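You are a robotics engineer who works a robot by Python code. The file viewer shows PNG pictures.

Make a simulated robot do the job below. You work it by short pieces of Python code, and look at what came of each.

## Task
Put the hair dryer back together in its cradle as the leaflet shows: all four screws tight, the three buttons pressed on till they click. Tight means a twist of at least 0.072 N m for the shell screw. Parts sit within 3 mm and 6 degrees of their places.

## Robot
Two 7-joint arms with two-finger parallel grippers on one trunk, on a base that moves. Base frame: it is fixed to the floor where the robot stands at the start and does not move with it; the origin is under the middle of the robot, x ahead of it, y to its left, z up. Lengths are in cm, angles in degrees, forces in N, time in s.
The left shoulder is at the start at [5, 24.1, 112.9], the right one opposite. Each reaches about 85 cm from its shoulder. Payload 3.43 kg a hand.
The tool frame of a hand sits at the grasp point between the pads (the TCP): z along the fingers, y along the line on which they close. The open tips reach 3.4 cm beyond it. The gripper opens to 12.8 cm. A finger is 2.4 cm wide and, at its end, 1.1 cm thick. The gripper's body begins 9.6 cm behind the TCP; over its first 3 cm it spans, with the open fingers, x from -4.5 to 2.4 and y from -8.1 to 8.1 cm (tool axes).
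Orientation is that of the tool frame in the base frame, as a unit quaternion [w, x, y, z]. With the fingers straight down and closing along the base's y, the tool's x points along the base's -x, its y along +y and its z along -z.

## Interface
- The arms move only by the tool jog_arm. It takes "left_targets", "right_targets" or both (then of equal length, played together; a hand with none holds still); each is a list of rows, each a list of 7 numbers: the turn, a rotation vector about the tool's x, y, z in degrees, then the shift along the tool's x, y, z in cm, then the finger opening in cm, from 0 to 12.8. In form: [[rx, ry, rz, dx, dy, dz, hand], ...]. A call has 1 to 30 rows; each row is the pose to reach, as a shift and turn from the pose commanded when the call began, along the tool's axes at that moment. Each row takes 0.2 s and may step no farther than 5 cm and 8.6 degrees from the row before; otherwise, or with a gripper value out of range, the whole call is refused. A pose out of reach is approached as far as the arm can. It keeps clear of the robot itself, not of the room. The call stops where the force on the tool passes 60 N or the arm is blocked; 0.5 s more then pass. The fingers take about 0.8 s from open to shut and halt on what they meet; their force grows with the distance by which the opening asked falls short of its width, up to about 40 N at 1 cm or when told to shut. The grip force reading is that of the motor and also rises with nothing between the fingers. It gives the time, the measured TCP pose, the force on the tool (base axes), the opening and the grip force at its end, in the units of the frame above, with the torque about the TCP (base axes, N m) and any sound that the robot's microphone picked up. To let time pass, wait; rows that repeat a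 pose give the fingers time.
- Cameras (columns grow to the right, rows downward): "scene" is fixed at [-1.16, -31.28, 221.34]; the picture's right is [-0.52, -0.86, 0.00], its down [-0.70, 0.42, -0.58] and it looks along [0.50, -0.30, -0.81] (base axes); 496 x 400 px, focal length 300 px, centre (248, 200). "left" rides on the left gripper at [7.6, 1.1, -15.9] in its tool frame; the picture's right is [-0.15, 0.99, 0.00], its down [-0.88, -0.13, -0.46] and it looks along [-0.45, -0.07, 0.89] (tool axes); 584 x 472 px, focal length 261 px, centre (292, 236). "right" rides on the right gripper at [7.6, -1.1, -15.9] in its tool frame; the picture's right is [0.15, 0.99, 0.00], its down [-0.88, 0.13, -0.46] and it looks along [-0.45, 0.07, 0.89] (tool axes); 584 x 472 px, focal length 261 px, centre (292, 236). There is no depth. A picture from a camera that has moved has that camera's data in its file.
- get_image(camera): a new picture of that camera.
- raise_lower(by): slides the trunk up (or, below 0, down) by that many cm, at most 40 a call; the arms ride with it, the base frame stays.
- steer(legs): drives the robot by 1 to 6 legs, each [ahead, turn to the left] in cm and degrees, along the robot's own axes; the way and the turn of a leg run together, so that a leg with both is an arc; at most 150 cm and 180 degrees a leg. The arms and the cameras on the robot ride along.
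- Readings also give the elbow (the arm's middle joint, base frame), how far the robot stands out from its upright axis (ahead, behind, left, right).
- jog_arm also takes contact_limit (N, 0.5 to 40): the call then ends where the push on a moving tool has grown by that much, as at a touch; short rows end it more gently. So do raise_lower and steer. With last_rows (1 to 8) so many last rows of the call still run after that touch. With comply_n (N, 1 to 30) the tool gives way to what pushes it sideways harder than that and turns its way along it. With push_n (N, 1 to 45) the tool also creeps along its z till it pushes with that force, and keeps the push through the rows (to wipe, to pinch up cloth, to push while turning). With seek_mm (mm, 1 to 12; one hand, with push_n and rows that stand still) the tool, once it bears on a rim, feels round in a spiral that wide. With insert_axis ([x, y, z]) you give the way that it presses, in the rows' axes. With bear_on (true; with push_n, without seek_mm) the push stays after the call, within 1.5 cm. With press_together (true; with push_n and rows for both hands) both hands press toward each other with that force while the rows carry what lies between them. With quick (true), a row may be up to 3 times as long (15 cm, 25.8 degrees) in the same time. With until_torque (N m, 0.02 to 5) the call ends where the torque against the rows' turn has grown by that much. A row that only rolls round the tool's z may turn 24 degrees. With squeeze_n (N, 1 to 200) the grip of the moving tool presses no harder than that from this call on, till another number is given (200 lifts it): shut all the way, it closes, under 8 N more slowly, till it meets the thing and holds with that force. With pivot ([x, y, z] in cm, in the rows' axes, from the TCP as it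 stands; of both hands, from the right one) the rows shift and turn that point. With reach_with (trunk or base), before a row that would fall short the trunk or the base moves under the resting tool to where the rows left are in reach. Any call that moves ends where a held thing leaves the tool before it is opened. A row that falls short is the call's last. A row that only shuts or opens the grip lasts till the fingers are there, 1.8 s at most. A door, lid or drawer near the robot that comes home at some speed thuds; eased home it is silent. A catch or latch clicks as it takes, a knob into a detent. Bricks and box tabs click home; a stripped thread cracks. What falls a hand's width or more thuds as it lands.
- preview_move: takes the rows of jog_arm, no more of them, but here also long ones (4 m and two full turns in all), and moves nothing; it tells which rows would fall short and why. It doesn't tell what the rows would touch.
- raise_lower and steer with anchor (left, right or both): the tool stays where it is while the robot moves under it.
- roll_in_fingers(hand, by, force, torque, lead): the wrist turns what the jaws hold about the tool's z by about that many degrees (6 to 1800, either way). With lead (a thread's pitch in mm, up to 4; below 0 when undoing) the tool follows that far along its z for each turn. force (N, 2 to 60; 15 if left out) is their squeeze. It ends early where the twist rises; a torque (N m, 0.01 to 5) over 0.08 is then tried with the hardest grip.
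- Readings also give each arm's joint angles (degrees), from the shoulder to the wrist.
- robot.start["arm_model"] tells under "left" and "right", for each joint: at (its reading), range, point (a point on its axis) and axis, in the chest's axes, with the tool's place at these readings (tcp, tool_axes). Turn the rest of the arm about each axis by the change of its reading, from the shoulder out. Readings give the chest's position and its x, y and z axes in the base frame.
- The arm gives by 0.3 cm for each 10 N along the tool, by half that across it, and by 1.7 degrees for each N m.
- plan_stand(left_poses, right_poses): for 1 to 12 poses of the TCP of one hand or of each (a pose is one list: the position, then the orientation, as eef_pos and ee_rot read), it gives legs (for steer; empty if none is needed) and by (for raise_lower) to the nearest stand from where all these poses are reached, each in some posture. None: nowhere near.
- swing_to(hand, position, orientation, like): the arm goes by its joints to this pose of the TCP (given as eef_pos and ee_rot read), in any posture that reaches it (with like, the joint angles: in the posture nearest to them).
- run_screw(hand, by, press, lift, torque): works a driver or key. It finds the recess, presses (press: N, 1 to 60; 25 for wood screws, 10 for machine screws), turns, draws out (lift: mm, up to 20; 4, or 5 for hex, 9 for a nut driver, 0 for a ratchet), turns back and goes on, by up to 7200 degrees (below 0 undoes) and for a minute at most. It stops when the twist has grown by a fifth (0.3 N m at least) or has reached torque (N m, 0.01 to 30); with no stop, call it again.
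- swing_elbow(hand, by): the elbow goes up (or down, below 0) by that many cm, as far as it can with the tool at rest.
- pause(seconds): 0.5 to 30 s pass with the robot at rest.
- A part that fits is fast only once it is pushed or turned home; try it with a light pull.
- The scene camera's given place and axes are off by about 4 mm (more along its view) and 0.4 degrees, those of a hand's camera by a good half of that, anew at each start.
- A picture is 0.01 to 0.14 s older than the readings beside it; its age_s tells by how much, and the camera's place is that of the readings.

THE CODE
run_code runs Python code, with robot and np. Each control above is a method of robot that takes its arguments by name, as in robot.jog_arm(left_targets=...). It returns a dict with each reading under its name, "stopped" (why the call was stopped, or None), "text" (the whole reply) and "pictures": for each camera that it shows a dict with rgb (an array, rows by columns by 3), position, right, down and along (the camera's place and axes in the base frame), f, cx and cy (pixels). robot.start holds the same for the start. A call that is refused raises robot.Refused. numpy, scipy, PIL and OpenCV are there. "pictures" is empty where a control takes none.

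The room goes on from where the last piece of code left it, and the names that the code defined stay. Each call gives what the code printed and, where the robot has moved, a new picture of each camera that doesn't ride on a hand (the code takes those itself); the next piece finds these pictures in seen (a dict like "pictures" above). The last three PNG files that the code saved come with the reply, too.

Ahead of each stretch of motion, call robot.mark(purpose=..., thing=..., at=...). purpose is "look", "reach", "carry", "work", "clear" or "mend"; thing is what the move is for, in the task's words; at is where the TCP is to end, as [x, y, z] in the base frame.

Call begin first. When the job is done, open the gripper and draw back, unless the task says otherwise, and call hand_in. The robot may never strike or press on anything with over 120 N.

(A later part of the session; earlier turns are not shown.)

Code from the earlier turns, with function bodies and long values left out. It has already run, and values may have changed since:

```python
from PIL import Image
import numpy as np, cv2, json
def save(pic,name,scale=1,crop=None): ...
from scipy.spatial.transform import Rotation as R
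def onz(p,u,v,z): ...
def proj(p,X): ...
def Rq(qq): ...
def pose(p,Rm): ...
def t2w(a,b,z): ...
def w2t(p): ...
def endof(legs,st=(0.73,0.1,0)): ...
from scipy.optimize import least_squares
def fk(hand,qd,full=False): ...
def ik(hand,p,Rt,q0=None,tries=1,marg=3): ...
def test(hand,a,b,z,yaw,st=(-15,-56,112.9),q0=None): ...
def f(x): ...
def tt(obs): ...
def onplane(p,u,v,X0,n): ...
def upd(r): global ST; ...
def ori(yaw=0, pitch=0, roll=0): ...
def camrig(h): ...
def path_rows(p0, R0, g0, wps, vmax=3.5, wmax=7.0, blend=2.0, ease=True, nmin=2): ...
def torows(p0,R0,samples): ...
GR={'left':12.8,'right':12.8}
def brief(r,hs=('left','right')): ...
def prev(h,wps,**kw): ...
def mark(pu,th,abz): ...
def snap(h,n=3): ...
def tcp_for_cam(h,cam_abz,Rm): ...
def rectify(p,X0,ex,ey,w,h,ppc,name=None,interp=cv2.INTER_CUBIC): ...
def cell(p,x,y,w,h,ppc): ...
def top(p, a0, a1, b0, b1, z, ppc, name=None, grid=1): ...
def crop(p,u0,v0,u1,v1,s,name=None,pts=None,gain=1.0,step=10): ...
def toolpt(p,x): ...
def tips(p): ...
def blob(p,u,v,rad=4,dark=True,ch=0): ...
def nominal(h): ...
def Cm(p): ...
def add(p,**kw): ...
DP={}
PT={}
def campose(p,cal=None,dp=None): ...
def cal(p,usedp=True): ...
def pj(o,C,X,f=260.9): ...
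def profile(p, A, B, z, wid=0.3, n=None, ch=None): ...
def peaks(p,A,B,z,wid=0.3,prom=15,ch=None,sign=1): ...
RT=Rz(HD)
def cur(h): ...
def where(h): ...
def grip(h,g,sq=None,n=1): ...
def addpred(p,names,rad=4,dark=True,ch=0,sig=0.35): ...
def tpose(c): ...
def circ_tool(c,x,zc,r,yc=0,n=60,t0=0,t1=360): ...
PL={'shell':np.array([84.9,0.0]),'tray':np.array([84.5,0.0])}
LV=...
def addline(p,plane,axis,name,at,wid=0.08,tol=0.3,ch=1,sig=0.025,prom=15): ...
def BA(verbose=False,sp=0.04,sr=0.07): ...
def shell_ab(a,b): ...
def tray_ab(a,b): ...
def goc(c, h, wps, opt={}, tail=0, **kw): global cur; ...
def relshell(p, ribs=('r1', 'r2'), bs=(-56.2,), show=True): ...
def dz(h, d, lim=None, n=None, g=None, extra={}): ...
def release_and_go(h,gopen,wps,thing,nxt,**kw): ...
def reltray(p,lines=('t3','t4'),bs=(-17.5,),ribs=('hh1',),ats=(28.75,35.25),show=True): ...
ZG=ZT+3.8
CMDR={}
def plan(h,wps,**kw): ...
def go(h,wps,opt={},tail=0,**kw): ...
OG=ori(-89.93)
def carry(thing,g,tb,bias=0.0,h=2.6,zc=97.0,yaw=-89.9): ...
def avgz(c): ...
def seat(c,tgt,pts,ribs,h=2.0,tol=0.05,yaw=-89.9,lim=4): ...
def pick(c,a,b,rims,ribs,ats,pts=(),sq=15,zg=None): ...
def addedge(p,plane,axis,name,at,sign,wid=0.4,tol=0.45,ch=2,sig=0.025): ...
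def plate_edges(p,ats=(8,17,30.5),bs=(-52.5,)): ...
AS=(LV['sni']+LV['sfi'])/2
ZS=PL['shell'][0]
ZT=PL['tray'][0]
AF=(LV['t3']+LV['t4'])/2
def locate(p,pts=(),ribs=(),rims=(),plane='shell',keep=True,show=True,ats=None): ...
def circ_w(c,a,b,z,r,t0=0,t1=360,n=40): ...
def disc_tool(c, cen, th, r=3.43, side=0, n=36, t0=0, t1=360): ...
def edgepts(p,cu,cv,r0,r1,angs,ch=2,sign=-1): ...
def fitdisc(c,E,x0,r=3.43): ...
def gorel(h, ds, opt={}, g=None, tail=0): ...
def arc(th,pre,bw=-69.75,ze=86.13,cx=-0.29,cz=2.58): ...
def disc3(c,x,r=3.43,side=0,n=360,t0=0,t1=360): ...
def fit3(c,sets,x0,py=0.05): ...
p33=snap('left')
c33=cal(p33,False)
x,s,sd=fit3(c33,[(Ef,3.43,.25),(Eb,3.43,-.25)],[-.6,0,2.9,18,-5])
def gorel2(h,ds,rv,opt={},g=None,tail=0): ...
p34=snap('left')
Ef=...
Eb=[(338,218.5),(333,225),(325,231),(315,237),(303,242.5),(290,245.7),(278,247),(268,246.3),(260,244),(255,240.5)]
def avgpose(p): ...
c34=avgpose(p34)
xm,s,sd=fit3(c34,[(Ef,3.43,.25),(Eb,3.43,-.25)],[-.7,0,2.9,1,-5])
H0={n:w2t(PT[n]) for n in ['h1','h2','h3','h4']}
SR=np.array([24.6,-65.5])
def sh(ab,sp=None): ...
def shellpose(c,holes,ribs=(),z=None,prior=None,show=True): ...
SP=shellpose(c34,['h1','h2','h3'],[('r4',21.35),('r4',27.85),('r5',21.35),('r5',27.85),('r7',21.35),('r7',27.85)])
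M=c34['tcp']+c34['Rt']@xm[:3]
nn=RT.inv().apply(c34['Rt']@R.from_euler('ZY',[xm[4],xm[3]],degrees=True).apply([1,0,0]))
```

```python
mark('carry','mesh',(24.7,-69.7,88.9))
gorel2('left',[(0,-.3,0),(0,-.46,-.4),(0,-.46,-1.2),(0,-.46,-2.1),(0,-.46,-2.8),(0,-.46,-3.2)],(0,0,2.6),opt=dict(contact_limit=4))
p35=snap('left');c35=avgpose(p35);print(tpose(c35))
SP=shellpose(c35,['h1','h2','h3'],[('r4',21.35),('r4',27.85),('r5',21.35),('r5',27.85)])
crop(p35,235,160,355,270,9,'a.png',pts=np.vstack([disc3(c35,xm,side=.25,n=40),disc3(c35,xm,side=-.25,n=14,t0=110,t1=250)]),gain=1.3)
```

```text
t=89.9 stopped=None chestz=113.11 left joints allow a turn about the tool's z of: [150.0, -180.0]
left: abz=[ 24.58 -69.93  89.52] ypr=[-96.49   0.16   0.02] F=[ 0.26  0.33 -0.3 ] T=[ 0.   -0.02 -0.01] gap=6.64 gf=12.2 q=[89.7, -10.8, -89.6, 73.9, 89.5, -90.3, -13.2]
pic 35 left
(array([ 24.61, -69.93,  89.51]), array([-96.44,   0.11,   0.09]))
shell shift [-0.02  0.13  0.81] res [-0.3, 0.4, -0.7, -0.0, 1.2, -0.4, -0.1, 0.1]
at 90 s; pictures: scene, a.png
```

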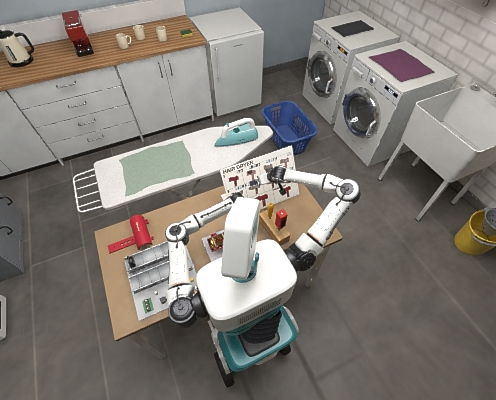

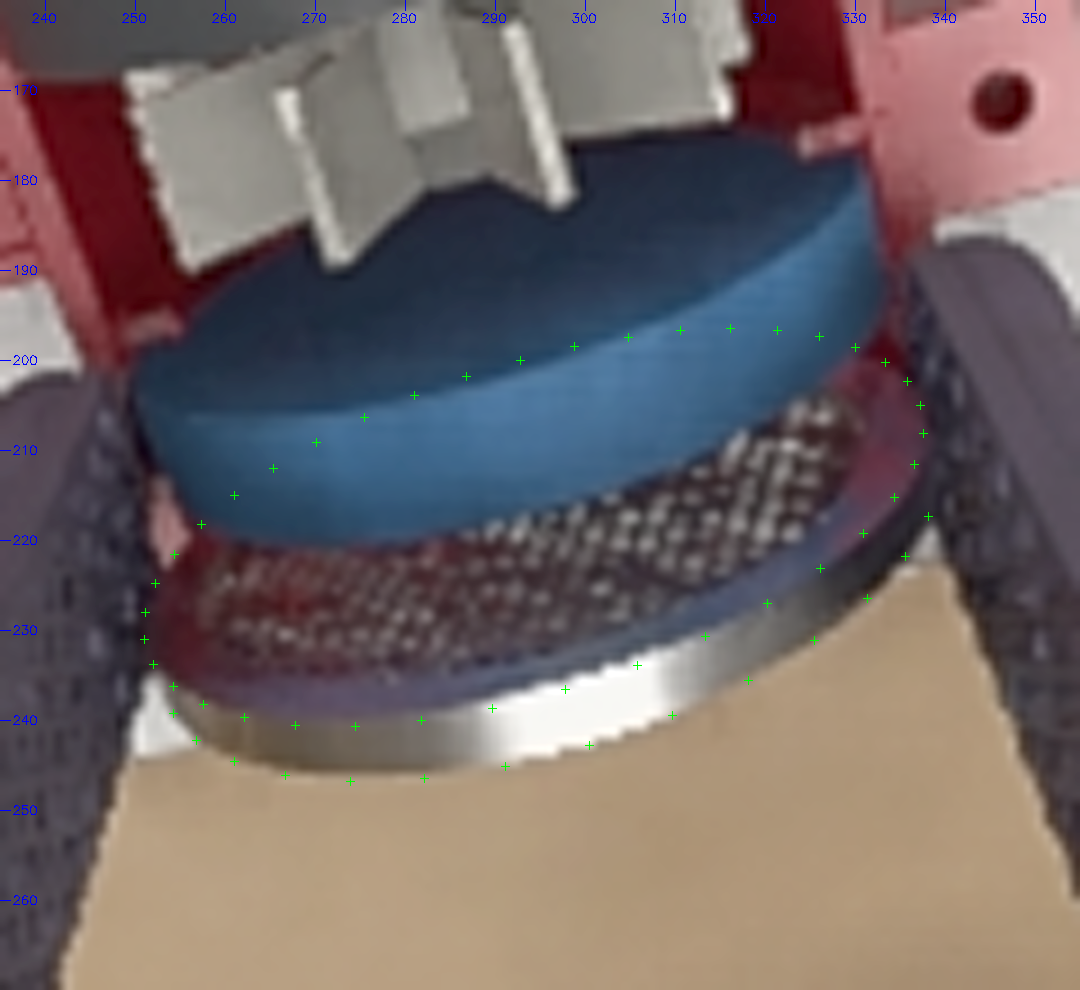

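```python
Ef=[(253,224),(338,207),(335,215),(328,221),(319,226),(308,231.3),(296,235.7),(284,238.3),(272,239.4),(262,238.4),(255,235),(333,199.8)]
Eb=[(338,218.5),(333,224.5),(325,230.7),(315,236.4),(303,241.5),(290,244.6),(278,245.8),(268,245.2),(260,242.9),(255,239.4)]
xm2,s,sd=fit3(c35,[(Ef,3.43,.25),(Eb,3.43,-.25)],xm);print(xm2,s,sd)
for x in (xm,xm2):
    M=c35['tcp']+c35['Rt']@x[:3];Rd=c35['Rt']@R.from_euler('ZY',[x[4],x[3]],degrees=True).as_matrix()
    print('centre',w2t(M),'entry pts',w2t(M+Rd@[0,2.95,1.75]),w2t(M+Rd@[0,-2.95,1.75]))
sl=(LV['r6']+LV['r7'])/2
print('slot',sh(shell_ab(AS+2.95,sl)),sh(shell_ab(AS-2.95,sl)),sh(shell_ab(AS,sl)))
```

```text
[-0.62  0.03  2.79  0.23 -7.24] 0.30694614599388675 [0.04 0.02 0.08 0.49 0.3 ]
centre [ 24.54 -70.57  86.75] entry pts [ 27.49 -70.47  85.  ] [ 21.59 -70.58  84.99]
centre [ 24.58 -70.56  86.73] entry pts [ 27.53 -70.51  84.98] [ 21.63 -70.6   84.97]
slot [ 27.62 -70.41] [ 21.72 -70.51] [ 24.67 -70.46]
at 90 s; pictures: none, as the robot has not moved
```

```python
gorel2('left',[(0,.09,0),(0,.09,-.15),(0,.09,-.35),(0,.09,-.55),(0,.09,-.75),(0,.09,-.95),(0,.09,-1.15)],(0,0,0),opt=dict(contact_limit=4))
p36=snap('left');c36=avgpose(p36);print(tpose(c36))
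SP=shellpose(c36,['h1','h2','h3'],[('r4',21.35),('r4',27.85)])
M=c36['tcp']+c36['Rt']@xm2[:3];print(w2t(M),sh(shell_ab(AS,sl)))
crop(p36,235,160,355,270,9,'a.png',pts=np.vstack([disc3(c36,xm2,side=.25,n=40),disc3(c36,xm2,side=-.25,n=14,t0=110,t1=250)]),gain=1.3)
```

```text
t=91.8 stopped=stopped in row 7 (left hand): the force on the tool changed by as much as was asked; the commanded pose now lies on the row's line, as far along as the tool got chestz=113.11 left joints allow a turn about the tool's z of: [150.0, -180.0]|stopped in row 7 (left hand): the force on the tool changed by as much as was asked; the commanded pose now lies on the row's line, as far along as the tool got
left: abz=[ 24.54 -69.8   88.94] ypr=[-96.49   0.14   0.18] F=[-0.56 -0.37 -0.6 ] T=[0.03 0.02 0.  ] gap=6.64 gf=12.6 q=[89.0, -10.4, -90.0, 74.4, 88.9, -89.8, -13.0]
pic 36 left
(array([ 24.55, -69.71,  88.97]), array([-96.46,   0.11,   0.16]))
shell shift [-0.11  0.15  0.65] res [-0.2, -0.2, 1.3, -0.1, -1.0, -0.6, 1.2]
[ 24.53 -70.33  86.18] [ 24.58 -70.44]
at 92 s; pictures: scene, a.png
```

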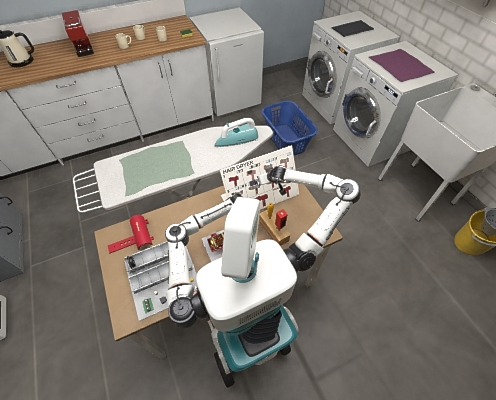

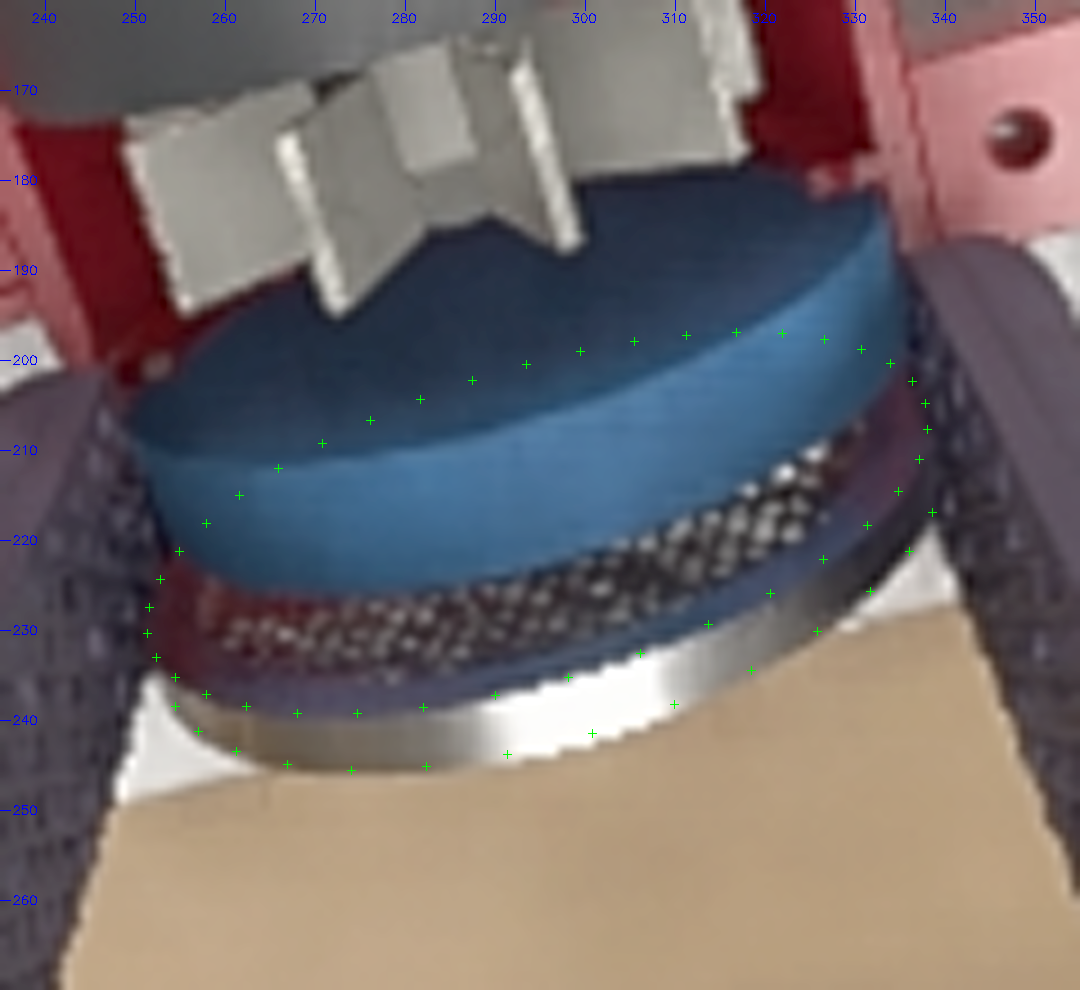

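```python
grip('left',8.4)
p37=snap('left');c37=avgpose(p37);print(tpose(c37))
SP=shellpose(c37,['h1','h2','h3'],[('r4',21.35),('r4',27.85)])
def circ_s(c,b,r=3.43,t0=-90,t1=90,n=13,dz=-0.08):
    t=np.radians(np.linspace(t0,t1,n));return proj(c,np.array([t2w(*sh(shell_ab(AS+r*np.sin(x),b)),ZS+dz+r*np.cos(x)) for x in t]))
crop(p37,235,160,355,270,9,'a.png',pts=np.vstack([circ_s(c37,b) for b in (-68.8,-70.0,sl+.25,sl-.25)]),gain=1.3)
```

```text
t=92.7 stopped=None chestz=113.11 left joints allow a turn about the tool's z of: [150.0, -180.0]
left: abz=[ 24.55 -69.8   88.95] ypr=[-96.42   0.14   0.18] F=[-0.72 -0.69 -0.6 ] T=[-0.01 -0.   -0.01] gap=8.35 gf=0.1 q=[89.0, -10.4, -90.0, 74.4, 88.9, -89.8, -13.0]
pic 37 left
(array([ 24.56, -69.7 ,  88.97]), array([-96.42,   0.11,   0.15]))
shell shift [-0.11  0.13  0.6 ] res [-0.0, -0.5, 1.5, -0.0, -1.4, -0.6, 1.4]
at 93 s; pictures: scene, a.png
```

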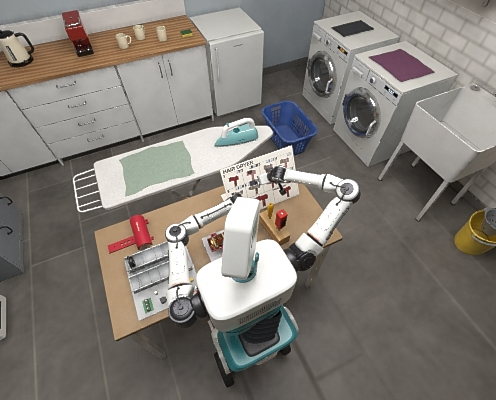

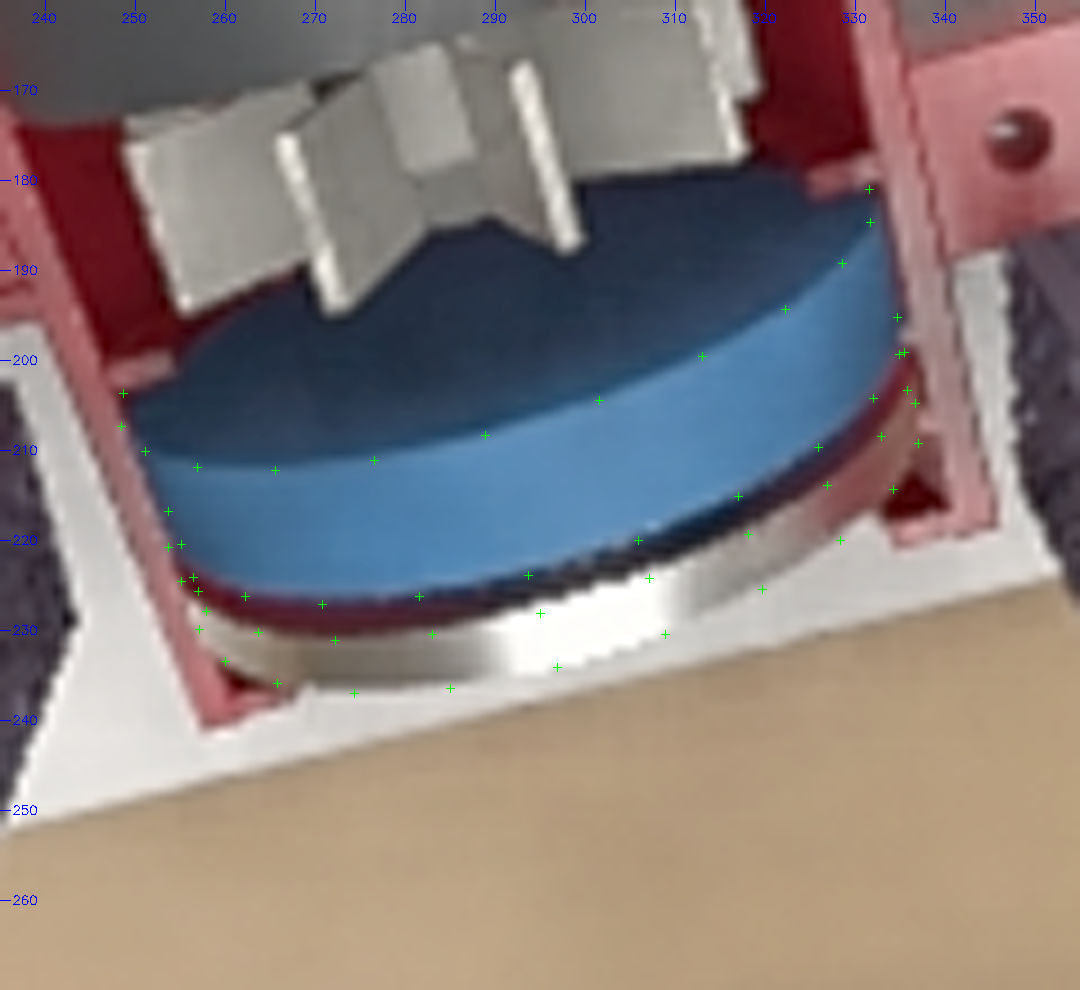

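```python
LV['c1']=-14.05;cb=LV['c1']-0.525-0.65
w=[((24.56,-69.7,92.8),None),((25,-67,95),OG),((AF,cb-2.5,95),OG),((AF,cb,93),OG),((AF,cb,91.0),OG)]
mark('reach','rear cap',(AF,cb,ZG))
go('left',w,vmax=4,blend=1.5)
p38=snap('left');save(p38,'l.png',2)
RC=[('t1',-18.5),('t2',-13.3),('t3',-13.2),('t4',-13.2),('t1',-13.3)]
for n in ('g1','g2','m1'): addline(p38,'tray',1,n,17.8,ch=None)
c38=locate(p38,['uh1','pin3'],['hh1'],RC,'tray',ats=(28.8,35.2))
for a in (28.8,35.2): print(peaks(c38,(a,-12.8),(a,-21),ZT,0.08,15))
```

```text
t=96.6 stopped=None chestz=113.34 left joints allow a turn about the tool's z of: [100.0, -240.0]
left: abz=[ 32.23 -15.3   91.04] ypr=[-90.31  -0.05  -0.41] F=[-0.38 -0.15 -0.3 ] T=[ 0.04  0.02 -0.01] gap=8.35 gf=0.0 q=[86.5, 63.3, -83.0, 86.7, 88.3, -94.2, -68.3]
pic 38 left
pic 38 tcp [ 32.21 -15.37  90.92] [-90.19  -0.01  -0.38] dp [-0.03 -0.04 -0.01  0.   -0.1  -0.05] res [0.4, 0.0, 0.7, 0.3, -0.2, 0.1, -0.2, -0.0, 0.5, -0.8, -0.6, 2.3, 1.5, -0.3]
[(-14.05, 0.25), (-17.52, 3.72), (-20.05, 0.23)]
[(-14.0, 0.17), (-17.35, 3.9), (-20.02, 0.22)]
at 97 s; pictures: scene, l.png
```

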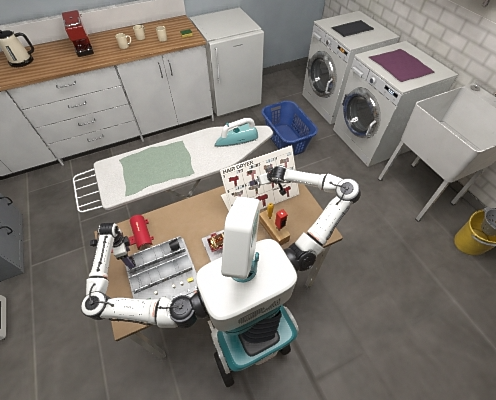

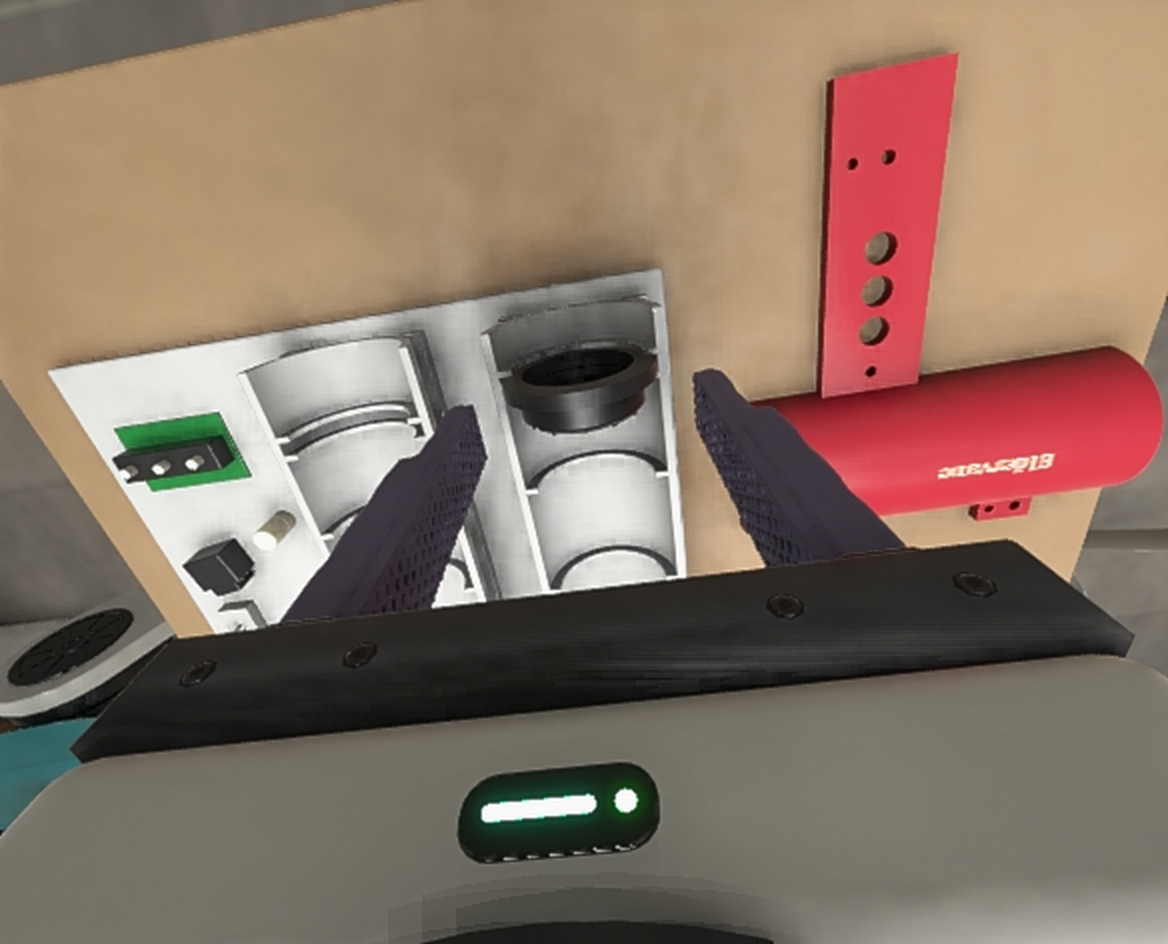

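```python
RC=[('t1',-18.5),('t2',-13.3),('t1',-13.3),('t4',-19)]
p39,c39,p40,c40=pick(c38,AF,cb,RC,['hh1'],(28.8,35.2),['uh1','pin3','pin2'],sq=18)
save(p40,'l.png',2)
crop(p40,235,160,355,270,9,'a.png',gain=2)
```

```text
t=98.2 stopped=None chestz=113.34 left joints allow a turn about the tool's z of: [100.0, -240.0]
left: abz=[ 32.15 -15.27  88.38] ypr=[-89.66   0.09  -0.08] F=[ 0.43 -0.25  0.6 ] T=[ 0.03 -0.04  0.  ] gap=8.06 gf=0.0 q=[83.4, 64.0, -83.5, 87.4, 87.2, -90.5, -67.9]
pic 39 left
pic 39 tcp [ 32.02 -15.23  88.32] [-89.67   0.03  -0.09] dp [ 0.04 -0.16 -0.08 -0.07 -0.04 -0.02] res [-0.6, 0.3, -0.0, -0.1, 0.4, 0.1, -0.3, 0.4, -0.6, 0.3, -0.0, 0.3]
t=99.6 stopped=None chestz=113.34 left joints allow a turn about the tool's z of: [100.0, -240.0]
left: abz=[ 32.14 -15.26  88.37] ypr=[-89.66   0.1   -0.24] F=[-0.14 -0.52 -0.5 ] T=[ 0.01 -0.01  0.03] gap=6.56 gf=15.6 q=[83.4, 64.0, -83.5, 87.3, 87.2, -90.5, -67.9]
pic 40 left
pic 40 tcp [ 32.02 -15.22  88.31] [-89.67   0.03  -0.18] dp [ 0.05 -0.16 -0.09 -0.07  0.   -0.03] res [-0.5, 0.4, 0.1, -0.2, 0.3, -0.1, 0.1, 0.2, -1.0, 0.5, -0.0, 0.4]
at 100 s; pictures: scene, l.png, a.png
```

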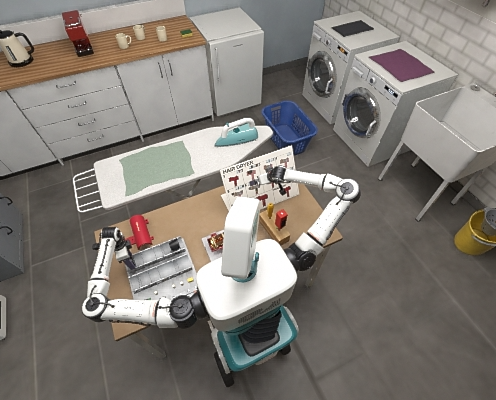

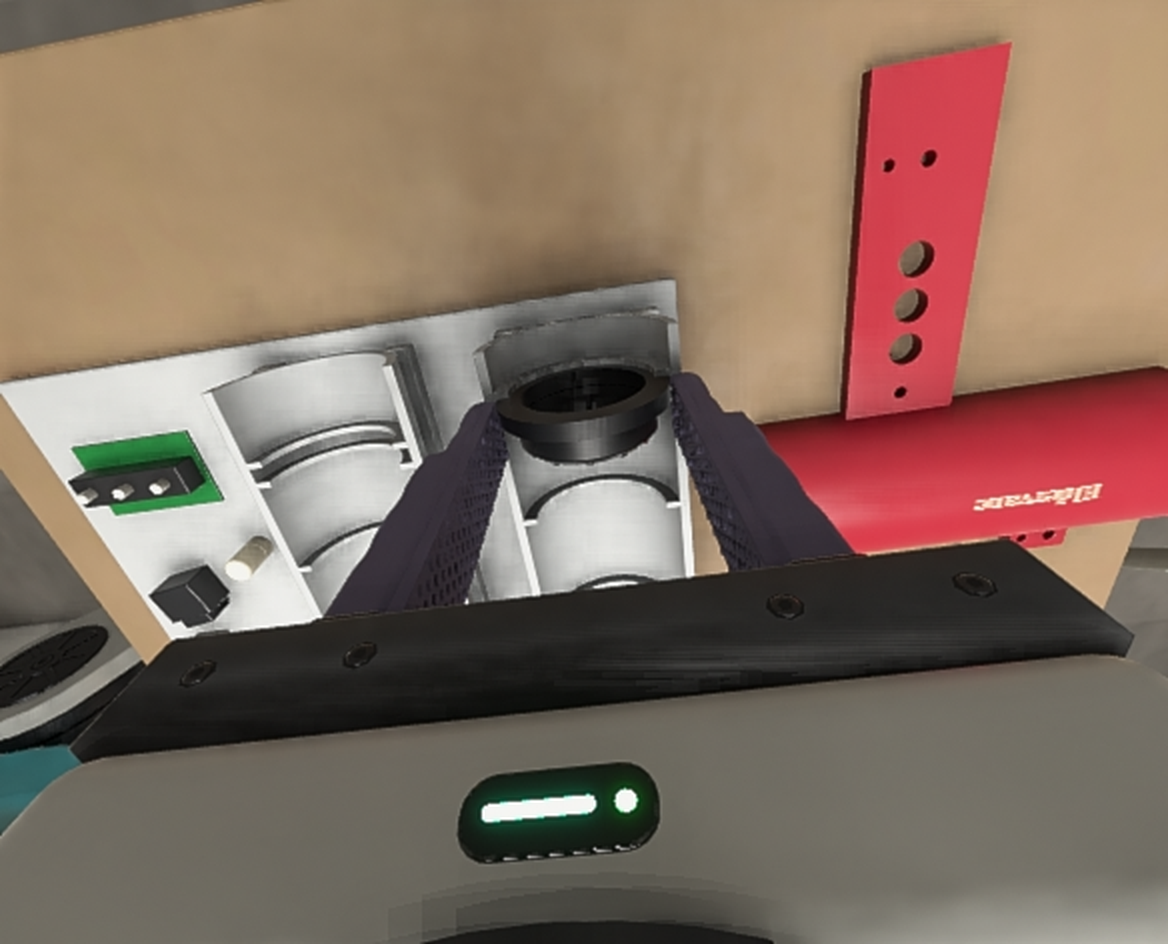

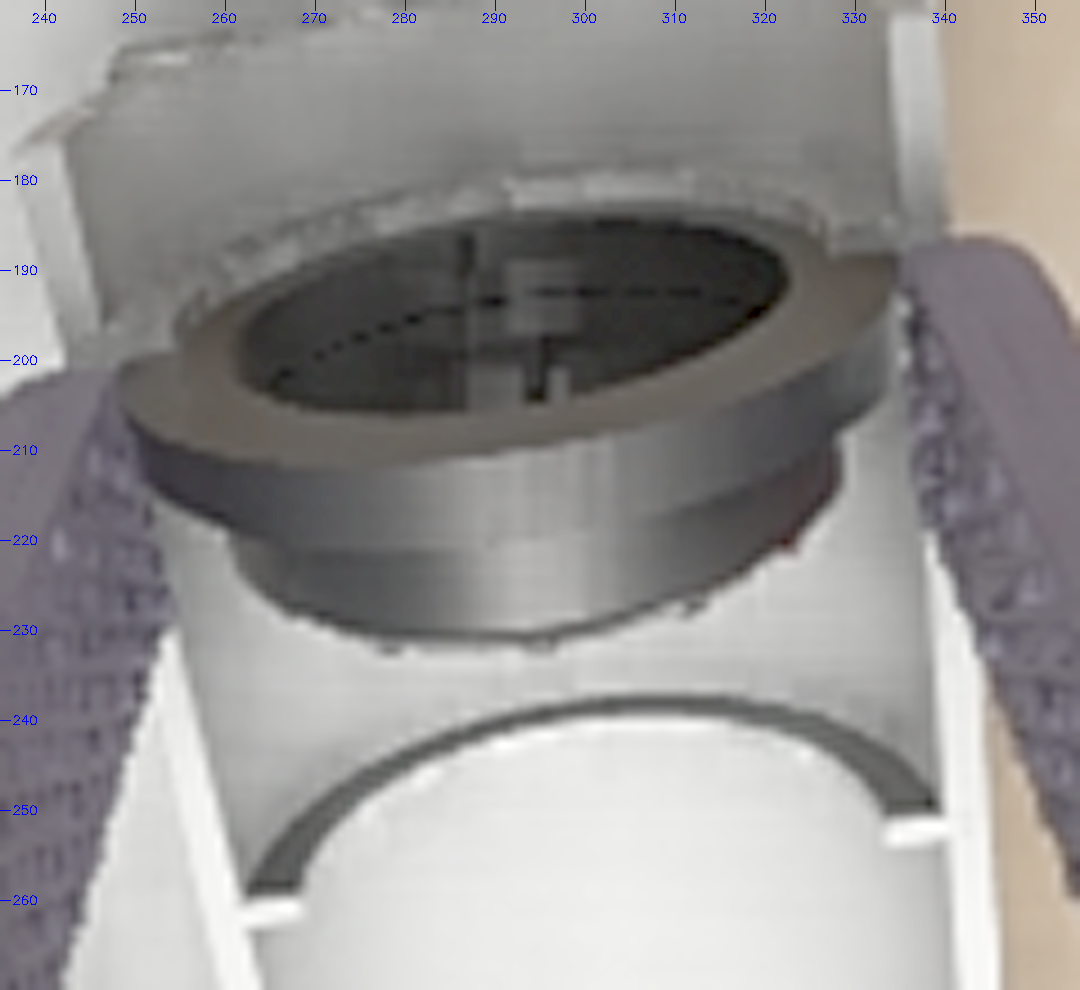

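```python
def carry2(thing,g,tb,bias,zc=97.6,h=7.5):
    zs=ZS+g[2]-ZT;a,b=sh(shell_ab(AS,tb));O=ori(-90+PL['shell'][1]+SP[2])
    mark('carry',thing,(a,b,zs))
    w=[((g[0],g[1],g[2]+4.5),None),((g[0],g[1]-1,zc),O),((a,b+bias+0.5,zc),O),((a,b+bias,zs+h),O)]
    prev('left',w+[((a,b+bias,zs),O)],vmax=3.2,blend=1.2)
    go('left',w,vmax=3.2,blend=1.2)
    return zs
SP=np.array([-0.06,0.16,0.72])
g=tpose(c40)[0];off=g[1]-tray_ab(AF,LV['c1'])[1];print(off)
tb=LV['r7']+off;zs=carry2('rear cap',g,tb,-0.25)
p41=snap('left');c41=avgpose(p41);SP=shellpose(c41,['h1','h2','h3','h4'],[('r4',21.35),('r4',27.85),('r5',21.35),('r5',27.85)]);print(tpose(c41),sh(shell_ab(AS,tb)),zs);save(p41,'l.png',2)
Image.fromarray(np.hstack([crop(p40,235,160,350,255,6,gain=1.8),crop(p41,235,160,350,255,6,gain=1.8)])).save('a.png')
```

```text
-1.1855201706690242
25 every row is in reach
t=104.6 stopped=None chestz=113.1 left joints allow a turn about the tool's z of: [160.0, -180.0]
left: abz=[ 24.73 -72.41  95.9 ] ypr=[-89.25  -0.16  -0.01] F=[-0.42  0.15 -1.1 ] T=[0.01 0.02 0.  ] gap=6.5 gf=14.7 q=[95.9, -16.7, -84.5, 65.3, 93.5, -95.9, -8.2]
pic 41 left
shell shift [-0.01  0.21  0.7 ] res [-0.4, 0.1, -0.1, -0.0, 0.4, -0.3, 0.3, 0.1, -0.3, 0.1]
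(array([ 24.71, -72.43,  95.9 ]), array([-89.22,  -0.08,   0.05])) [ 24.7 -72. ] 88.6508374896739
at 105 s; pictures: scene, l.png, a.png
```

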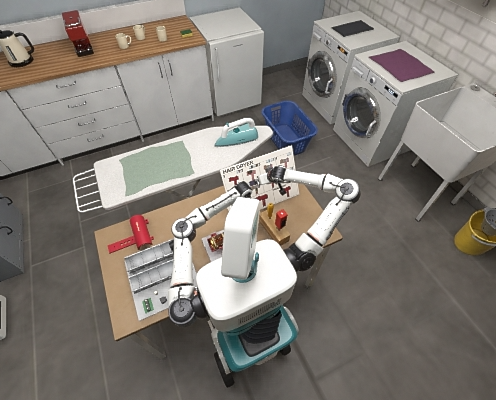

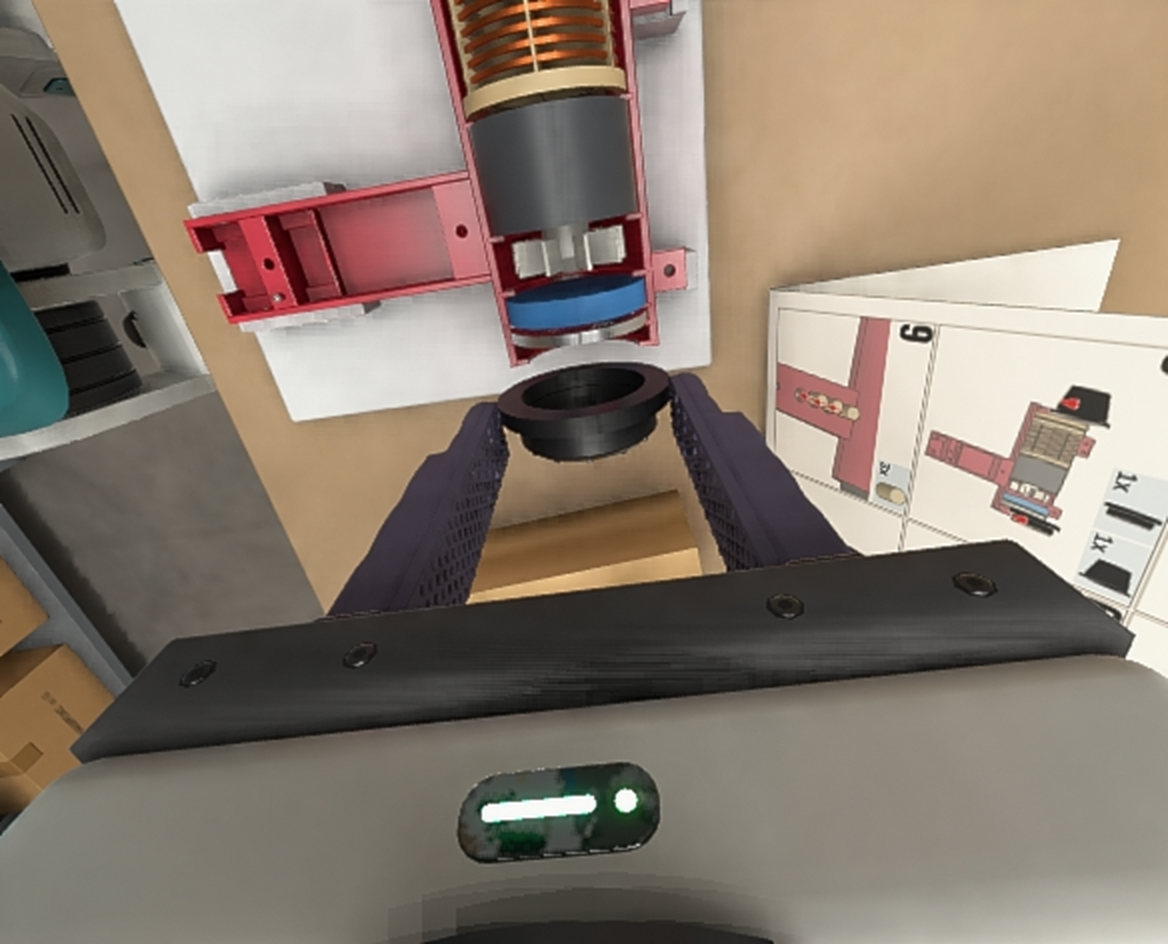

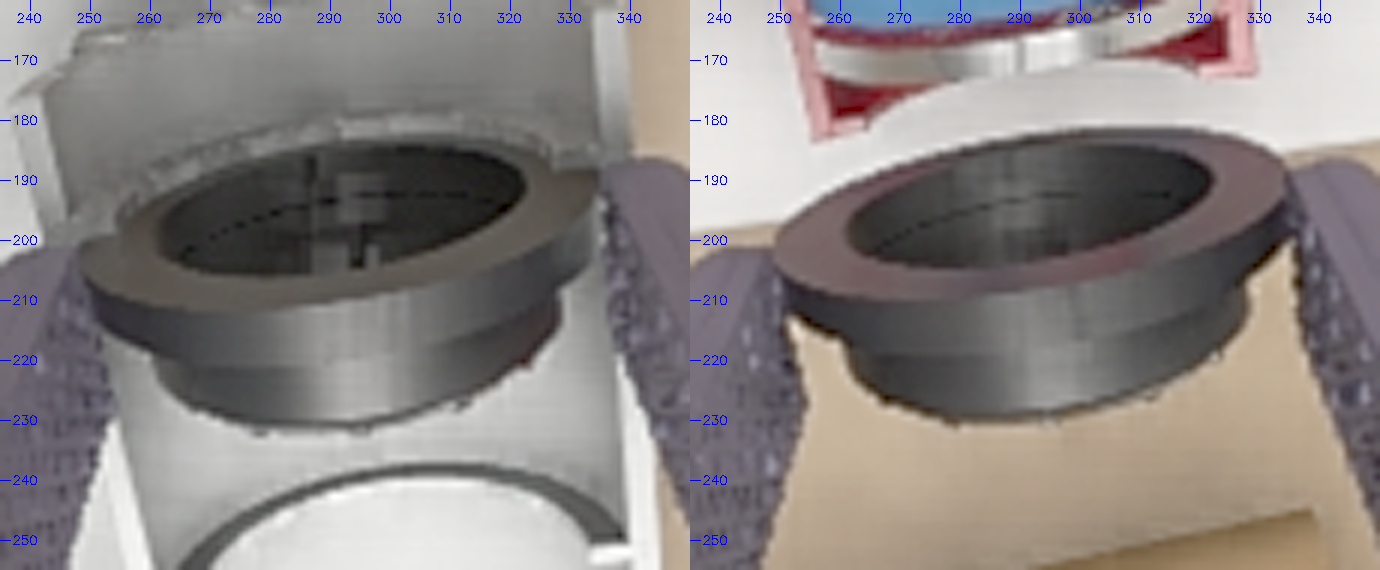

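```python
def snapedges(c,x,r,side,angs,ch=None,sign=0,w=2.0):
    P_=disc3(c,x,r,side,361);g=(c['rgb'].astype(np.float32).mean(2) if ch is None else c['rgb'][...,ch].astype(np.float32));g=np.sqrt(g);out=[];cen=P_.mean(0)
    for a in angs:
        a=int(a)%360;t=P_[(a+1)%360]-P_[a-1 if a else 359];t/=np.linalg.norm(t);n=np.array([t[1],-t[0]]);n*=np.sign(n@(P_[a]-cen))
        s=np.linspace(-w-1,w+1,61);pr=0
        for k in(-1,0,1):
            uv=(P_[a]+k*t+s[:,None]*n-.5).astype(np.float32);pr=pr+cv2.remap(g,uv[None,:,0],uv[None,:,1],cv2.INTER_CUBIC)[0]
        d=np.gradient(pr);d=np.abs(d) if sign==0 else d*sign;k=np.argmax(d*(np.abs(s)<=w));ww=np.clip(d-d[k]*.5,0,None)*(np.abs(s-s[k])<1.2)
        if ww.sum()>0: out.append(P_[a]+n*(s*ww).sum()/ww.sum())
    return np.array(out)
x0=np.array([0.66,0,4.1,0,0])
for it in range(2):
    E1=snapedges(c41,x0,3.43,.35,list(range(-70,71,10)),sign=1);E2=snapedges(c41,x0,3.43,.35,[115,125,135,145,215,225,235,245],ch=0,sign=-1,w=1.5)
    E3=snapedges(c41,x0,2.55,.35,list(range(0,360,15)),sign=1)
    x0,s,sd=fit3(c41,[(E1,3.43,.35),(E2,3.43,.35)],x0);print(x0,s,sd)
crop(p41,235,160,355,250,10,'a.png',pts=np.vstack([disc3(c41,x0,side=.35,n=40),disc3(c41,x0,side=-.35,n=14,t0=100,t1=260)]),gain=2)
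x1=np.array([0.66,0,3.92,0,0])
crop(p40,235,160,355,250,10,'b.png',pts=np.vstack([disc3(c40,x1,side=.35,n=40),disc3(c40,x1,side=-.35,n=14,t0=100,t1=260)]),gain=2)
```

```text
[ 0.58  0.01  4.21 -0.9   0.31] 0.08165074738300049 [0.05 0.02 0.15 0.33 0.19]
[ 0.58  0.01  4.21 -0.89  0.3 ] 0.07959962904570234 [0.05 0.   0.14 0.32 0.19]
at 105 s; pictures: a.png, b.png
```

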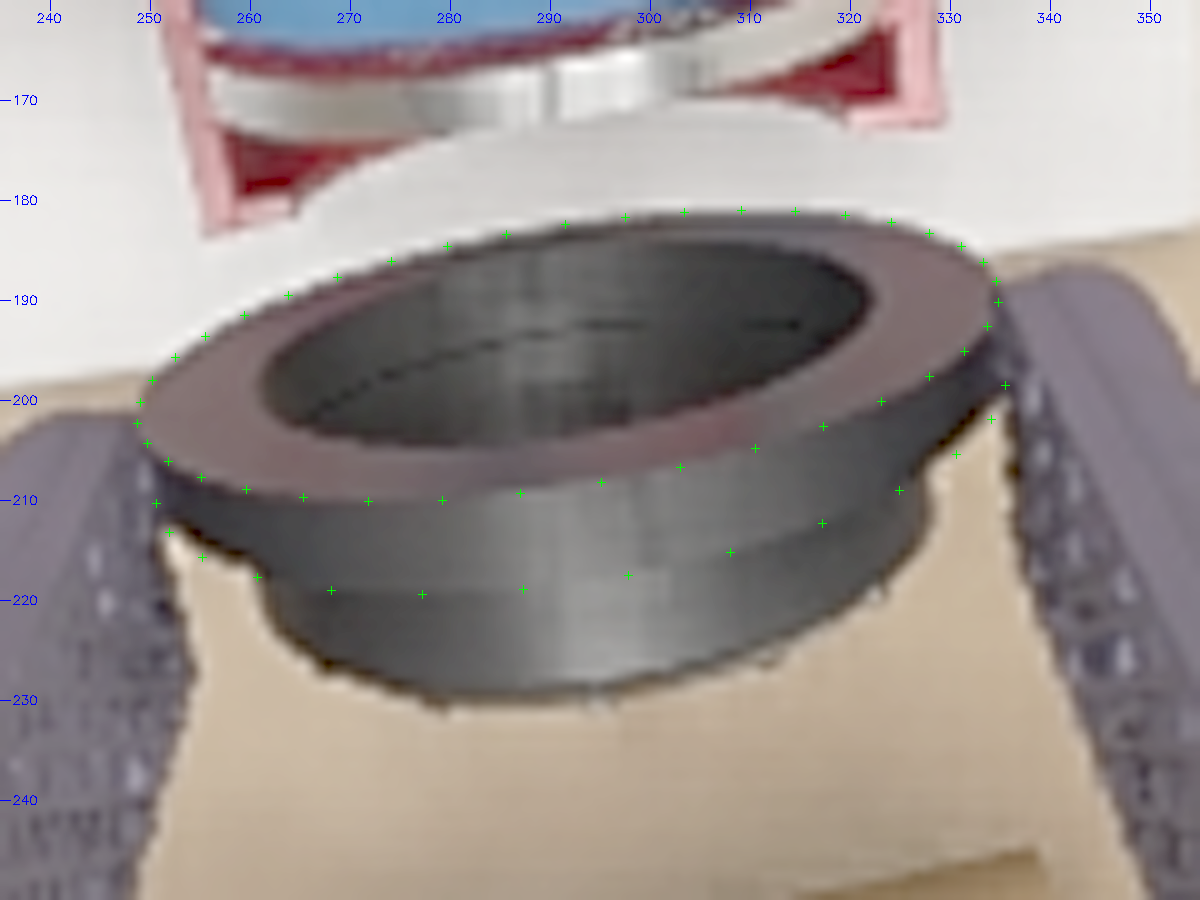

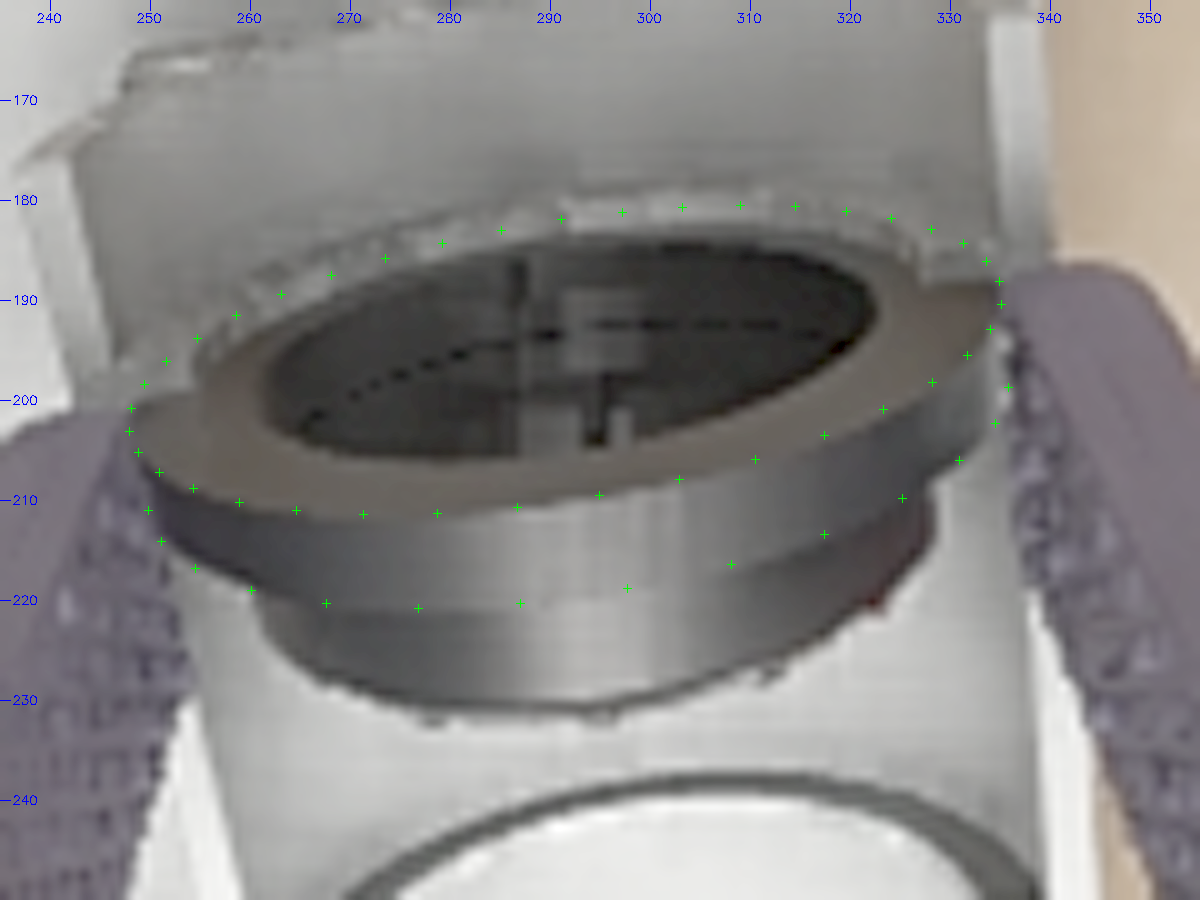

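```python
def part_err(c,x,slot):
    M=c['tcp']+c['Rt']@x[:3];Rd=c['Rt']@R.from_euler('ZY',[x[4],x[3]],degrees=True).as_matrix()
    e=w2t(M+Rd@[0,0,1.75]);s=sh(shell_ab(AS,slot));nn=RT.inv().apply(Rd@[1,0,0])
    return np.array([s[0]-w2t(M)[0],s[1]-e[1],ZS-0.08-w2t(M)[2]]),PL['shell'][1]+SP[2]-np.degrees(np.arctan2(-nn[0],nn[1]))
xc=np.array([0.59,0.01,4.18,-0.8,0.3]);slot=LV['r7']-0.525
e,dy=part_err(c41,xc,slot);print(e,dy)
D=e[2]+2.15
gorel2('left',[(e[0]*f,e[1]*f,D*k) for f,k in ((.1,.1),(.3,.3),(.6,.55),(.85,.78),(1,.93),(1,1))],(0,0,-dy),tail=1)
p42=snap('left');c42=avgpose(p42);SP=shellpose(c42,['h1','h2','h3'],[('r4',21.35),('r4',27.85),('r5',21.35),('r5',27.85)])
print(part_err(c42,xc,slot))
crop(p42,235,160,355,250,10,'a.png',pts=np.vstack([disc3(c42,xc,side=.35,n=40),disc3(c42,xc,side=-.35,n=14,t0=100,t1=260)]),gain=2)
```

```text
[-0.02  0.52 -6.99] 0.35156205907450067
t=106.1 stopped=None chestz=113.22 left joints allow a turn about the tool's z of: [160.0, -180.0]
left: abz=[ 24.68 -71.79  90.97] ypr=[-89.25  -0.16  -0.01] F=[-0.35  0.36 -0.4 ] T=[0.01 0.02 0.01] gap=6.5 gf=14.7 q=[91.5, -14.9, -89.1, 68.6, 91.1, -91.1, -7.1]
pic 42 left
shell shift [0.04 0.15 0.78] res [-0.3, 0.1, 0.3, -0.1, -0.0, -0.5, 0.2, 0.3, -0.1, 0.0]
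(array([ 0.09, -0.13, -2.12]), np.float64(0.3629869321293234))
at 106 s; pictures: scene, a.png
```

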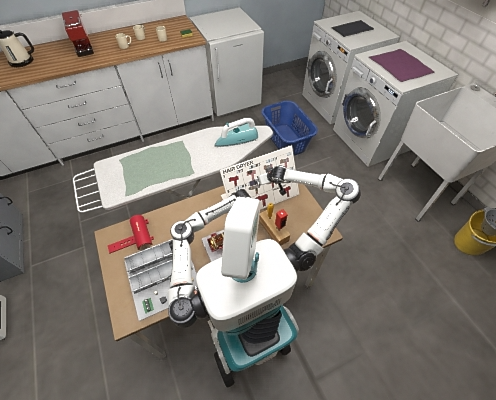

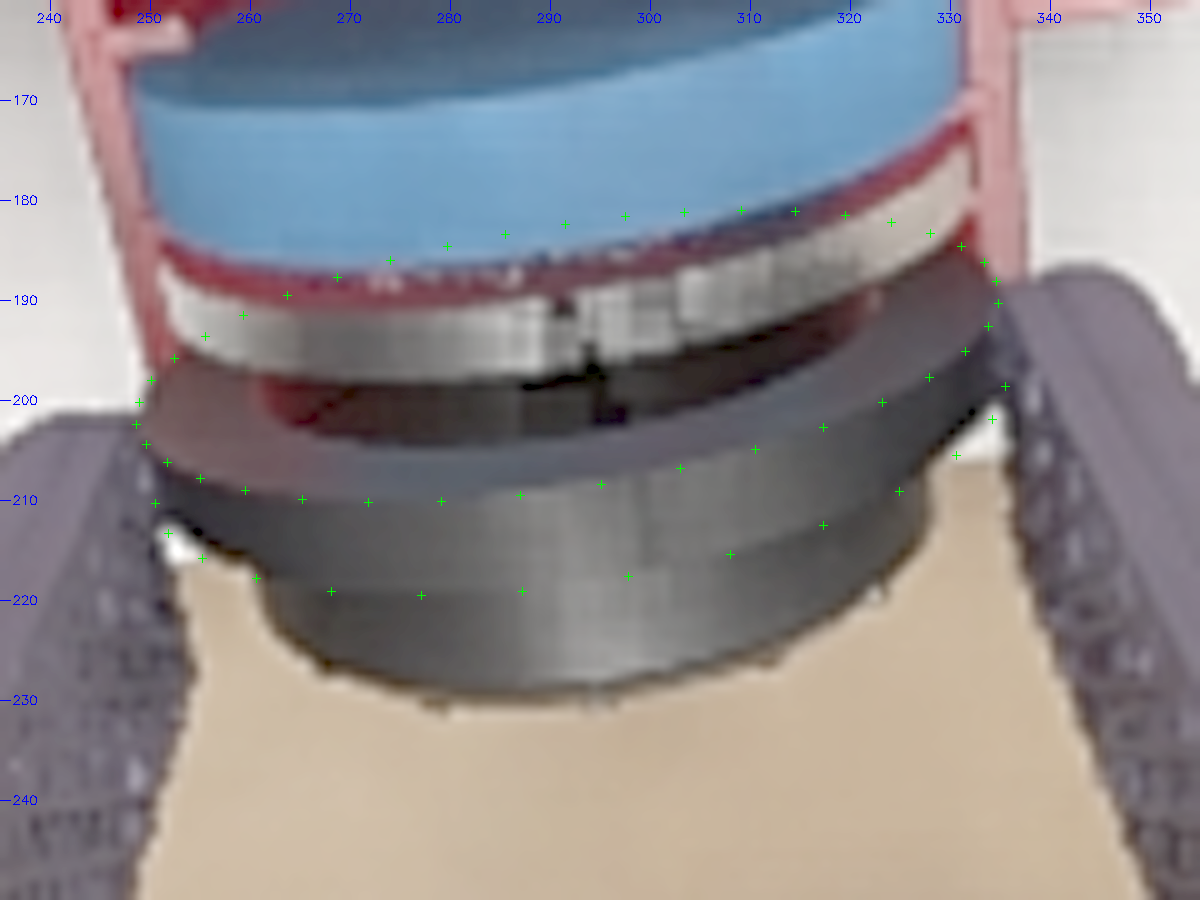

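```python
e,dy=part_err(c42,xc,slot)
gorel2('left',[(e[0]*.7,e[1]*.85,z) for z in (-0.05,-0.25,-0.5,-0.85,-1.25,-1.65,-2.0,-2.3)],(0,0,0),opt=dict(contact_limit=3))
p43=snap('left');c43=avgpose(p43);SP=shellpose(c43,['h1','h2','h3'],[('r4',21.35),('r4',27.85),('r5',21.35),('r5',27.85)])
print(part_err(c43,xc,slot))
crop(p43,235,160,355,250,10,'a.png',pts=np.vstack([disc3(c43,xc,side=.35,n=40),disc3(c43,xc,side=-.35,n=14,t0=100,t1=260)]),gain=2)
```

```text
t=108.5 stopped=stopped in row 8 (left hand): the force on the tool changed by as much as was asked; the commanded pose now lies on the row's line, as far along as the tool got chestz=113.22 left joints allow a turn about the tool's z of: [160.0, -180.0]|stopped in row 8 (left hand): the force on the tool changed by as much as was asked; the commanded pose now lies on the row's line, as far along as the tool got
left: abz=[ 24.6  -71.88  88.92] ypr=[-89.25  -0.16  -0.01] F=[-0.37 -0.25  0.9 ] T=[ 0.01 -0.02 -0.02] gap=6.5 gf=14.8 q=[89.3, -15.2, -90.6, 68.1, 89.4, -89.5, -7.3]
pic 43 left
shell shift [-0.08  0.22  0.75] res [-0.3, 0.1, 0.8, -0.3, -0.4, -0.4, 0.6, -0.1, -0.0, 0.3]
(array([-0.02,  0.03, -0.03]), np.float64(0.4072493411464832))
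at 108 s; pictures: scene, a.png
```

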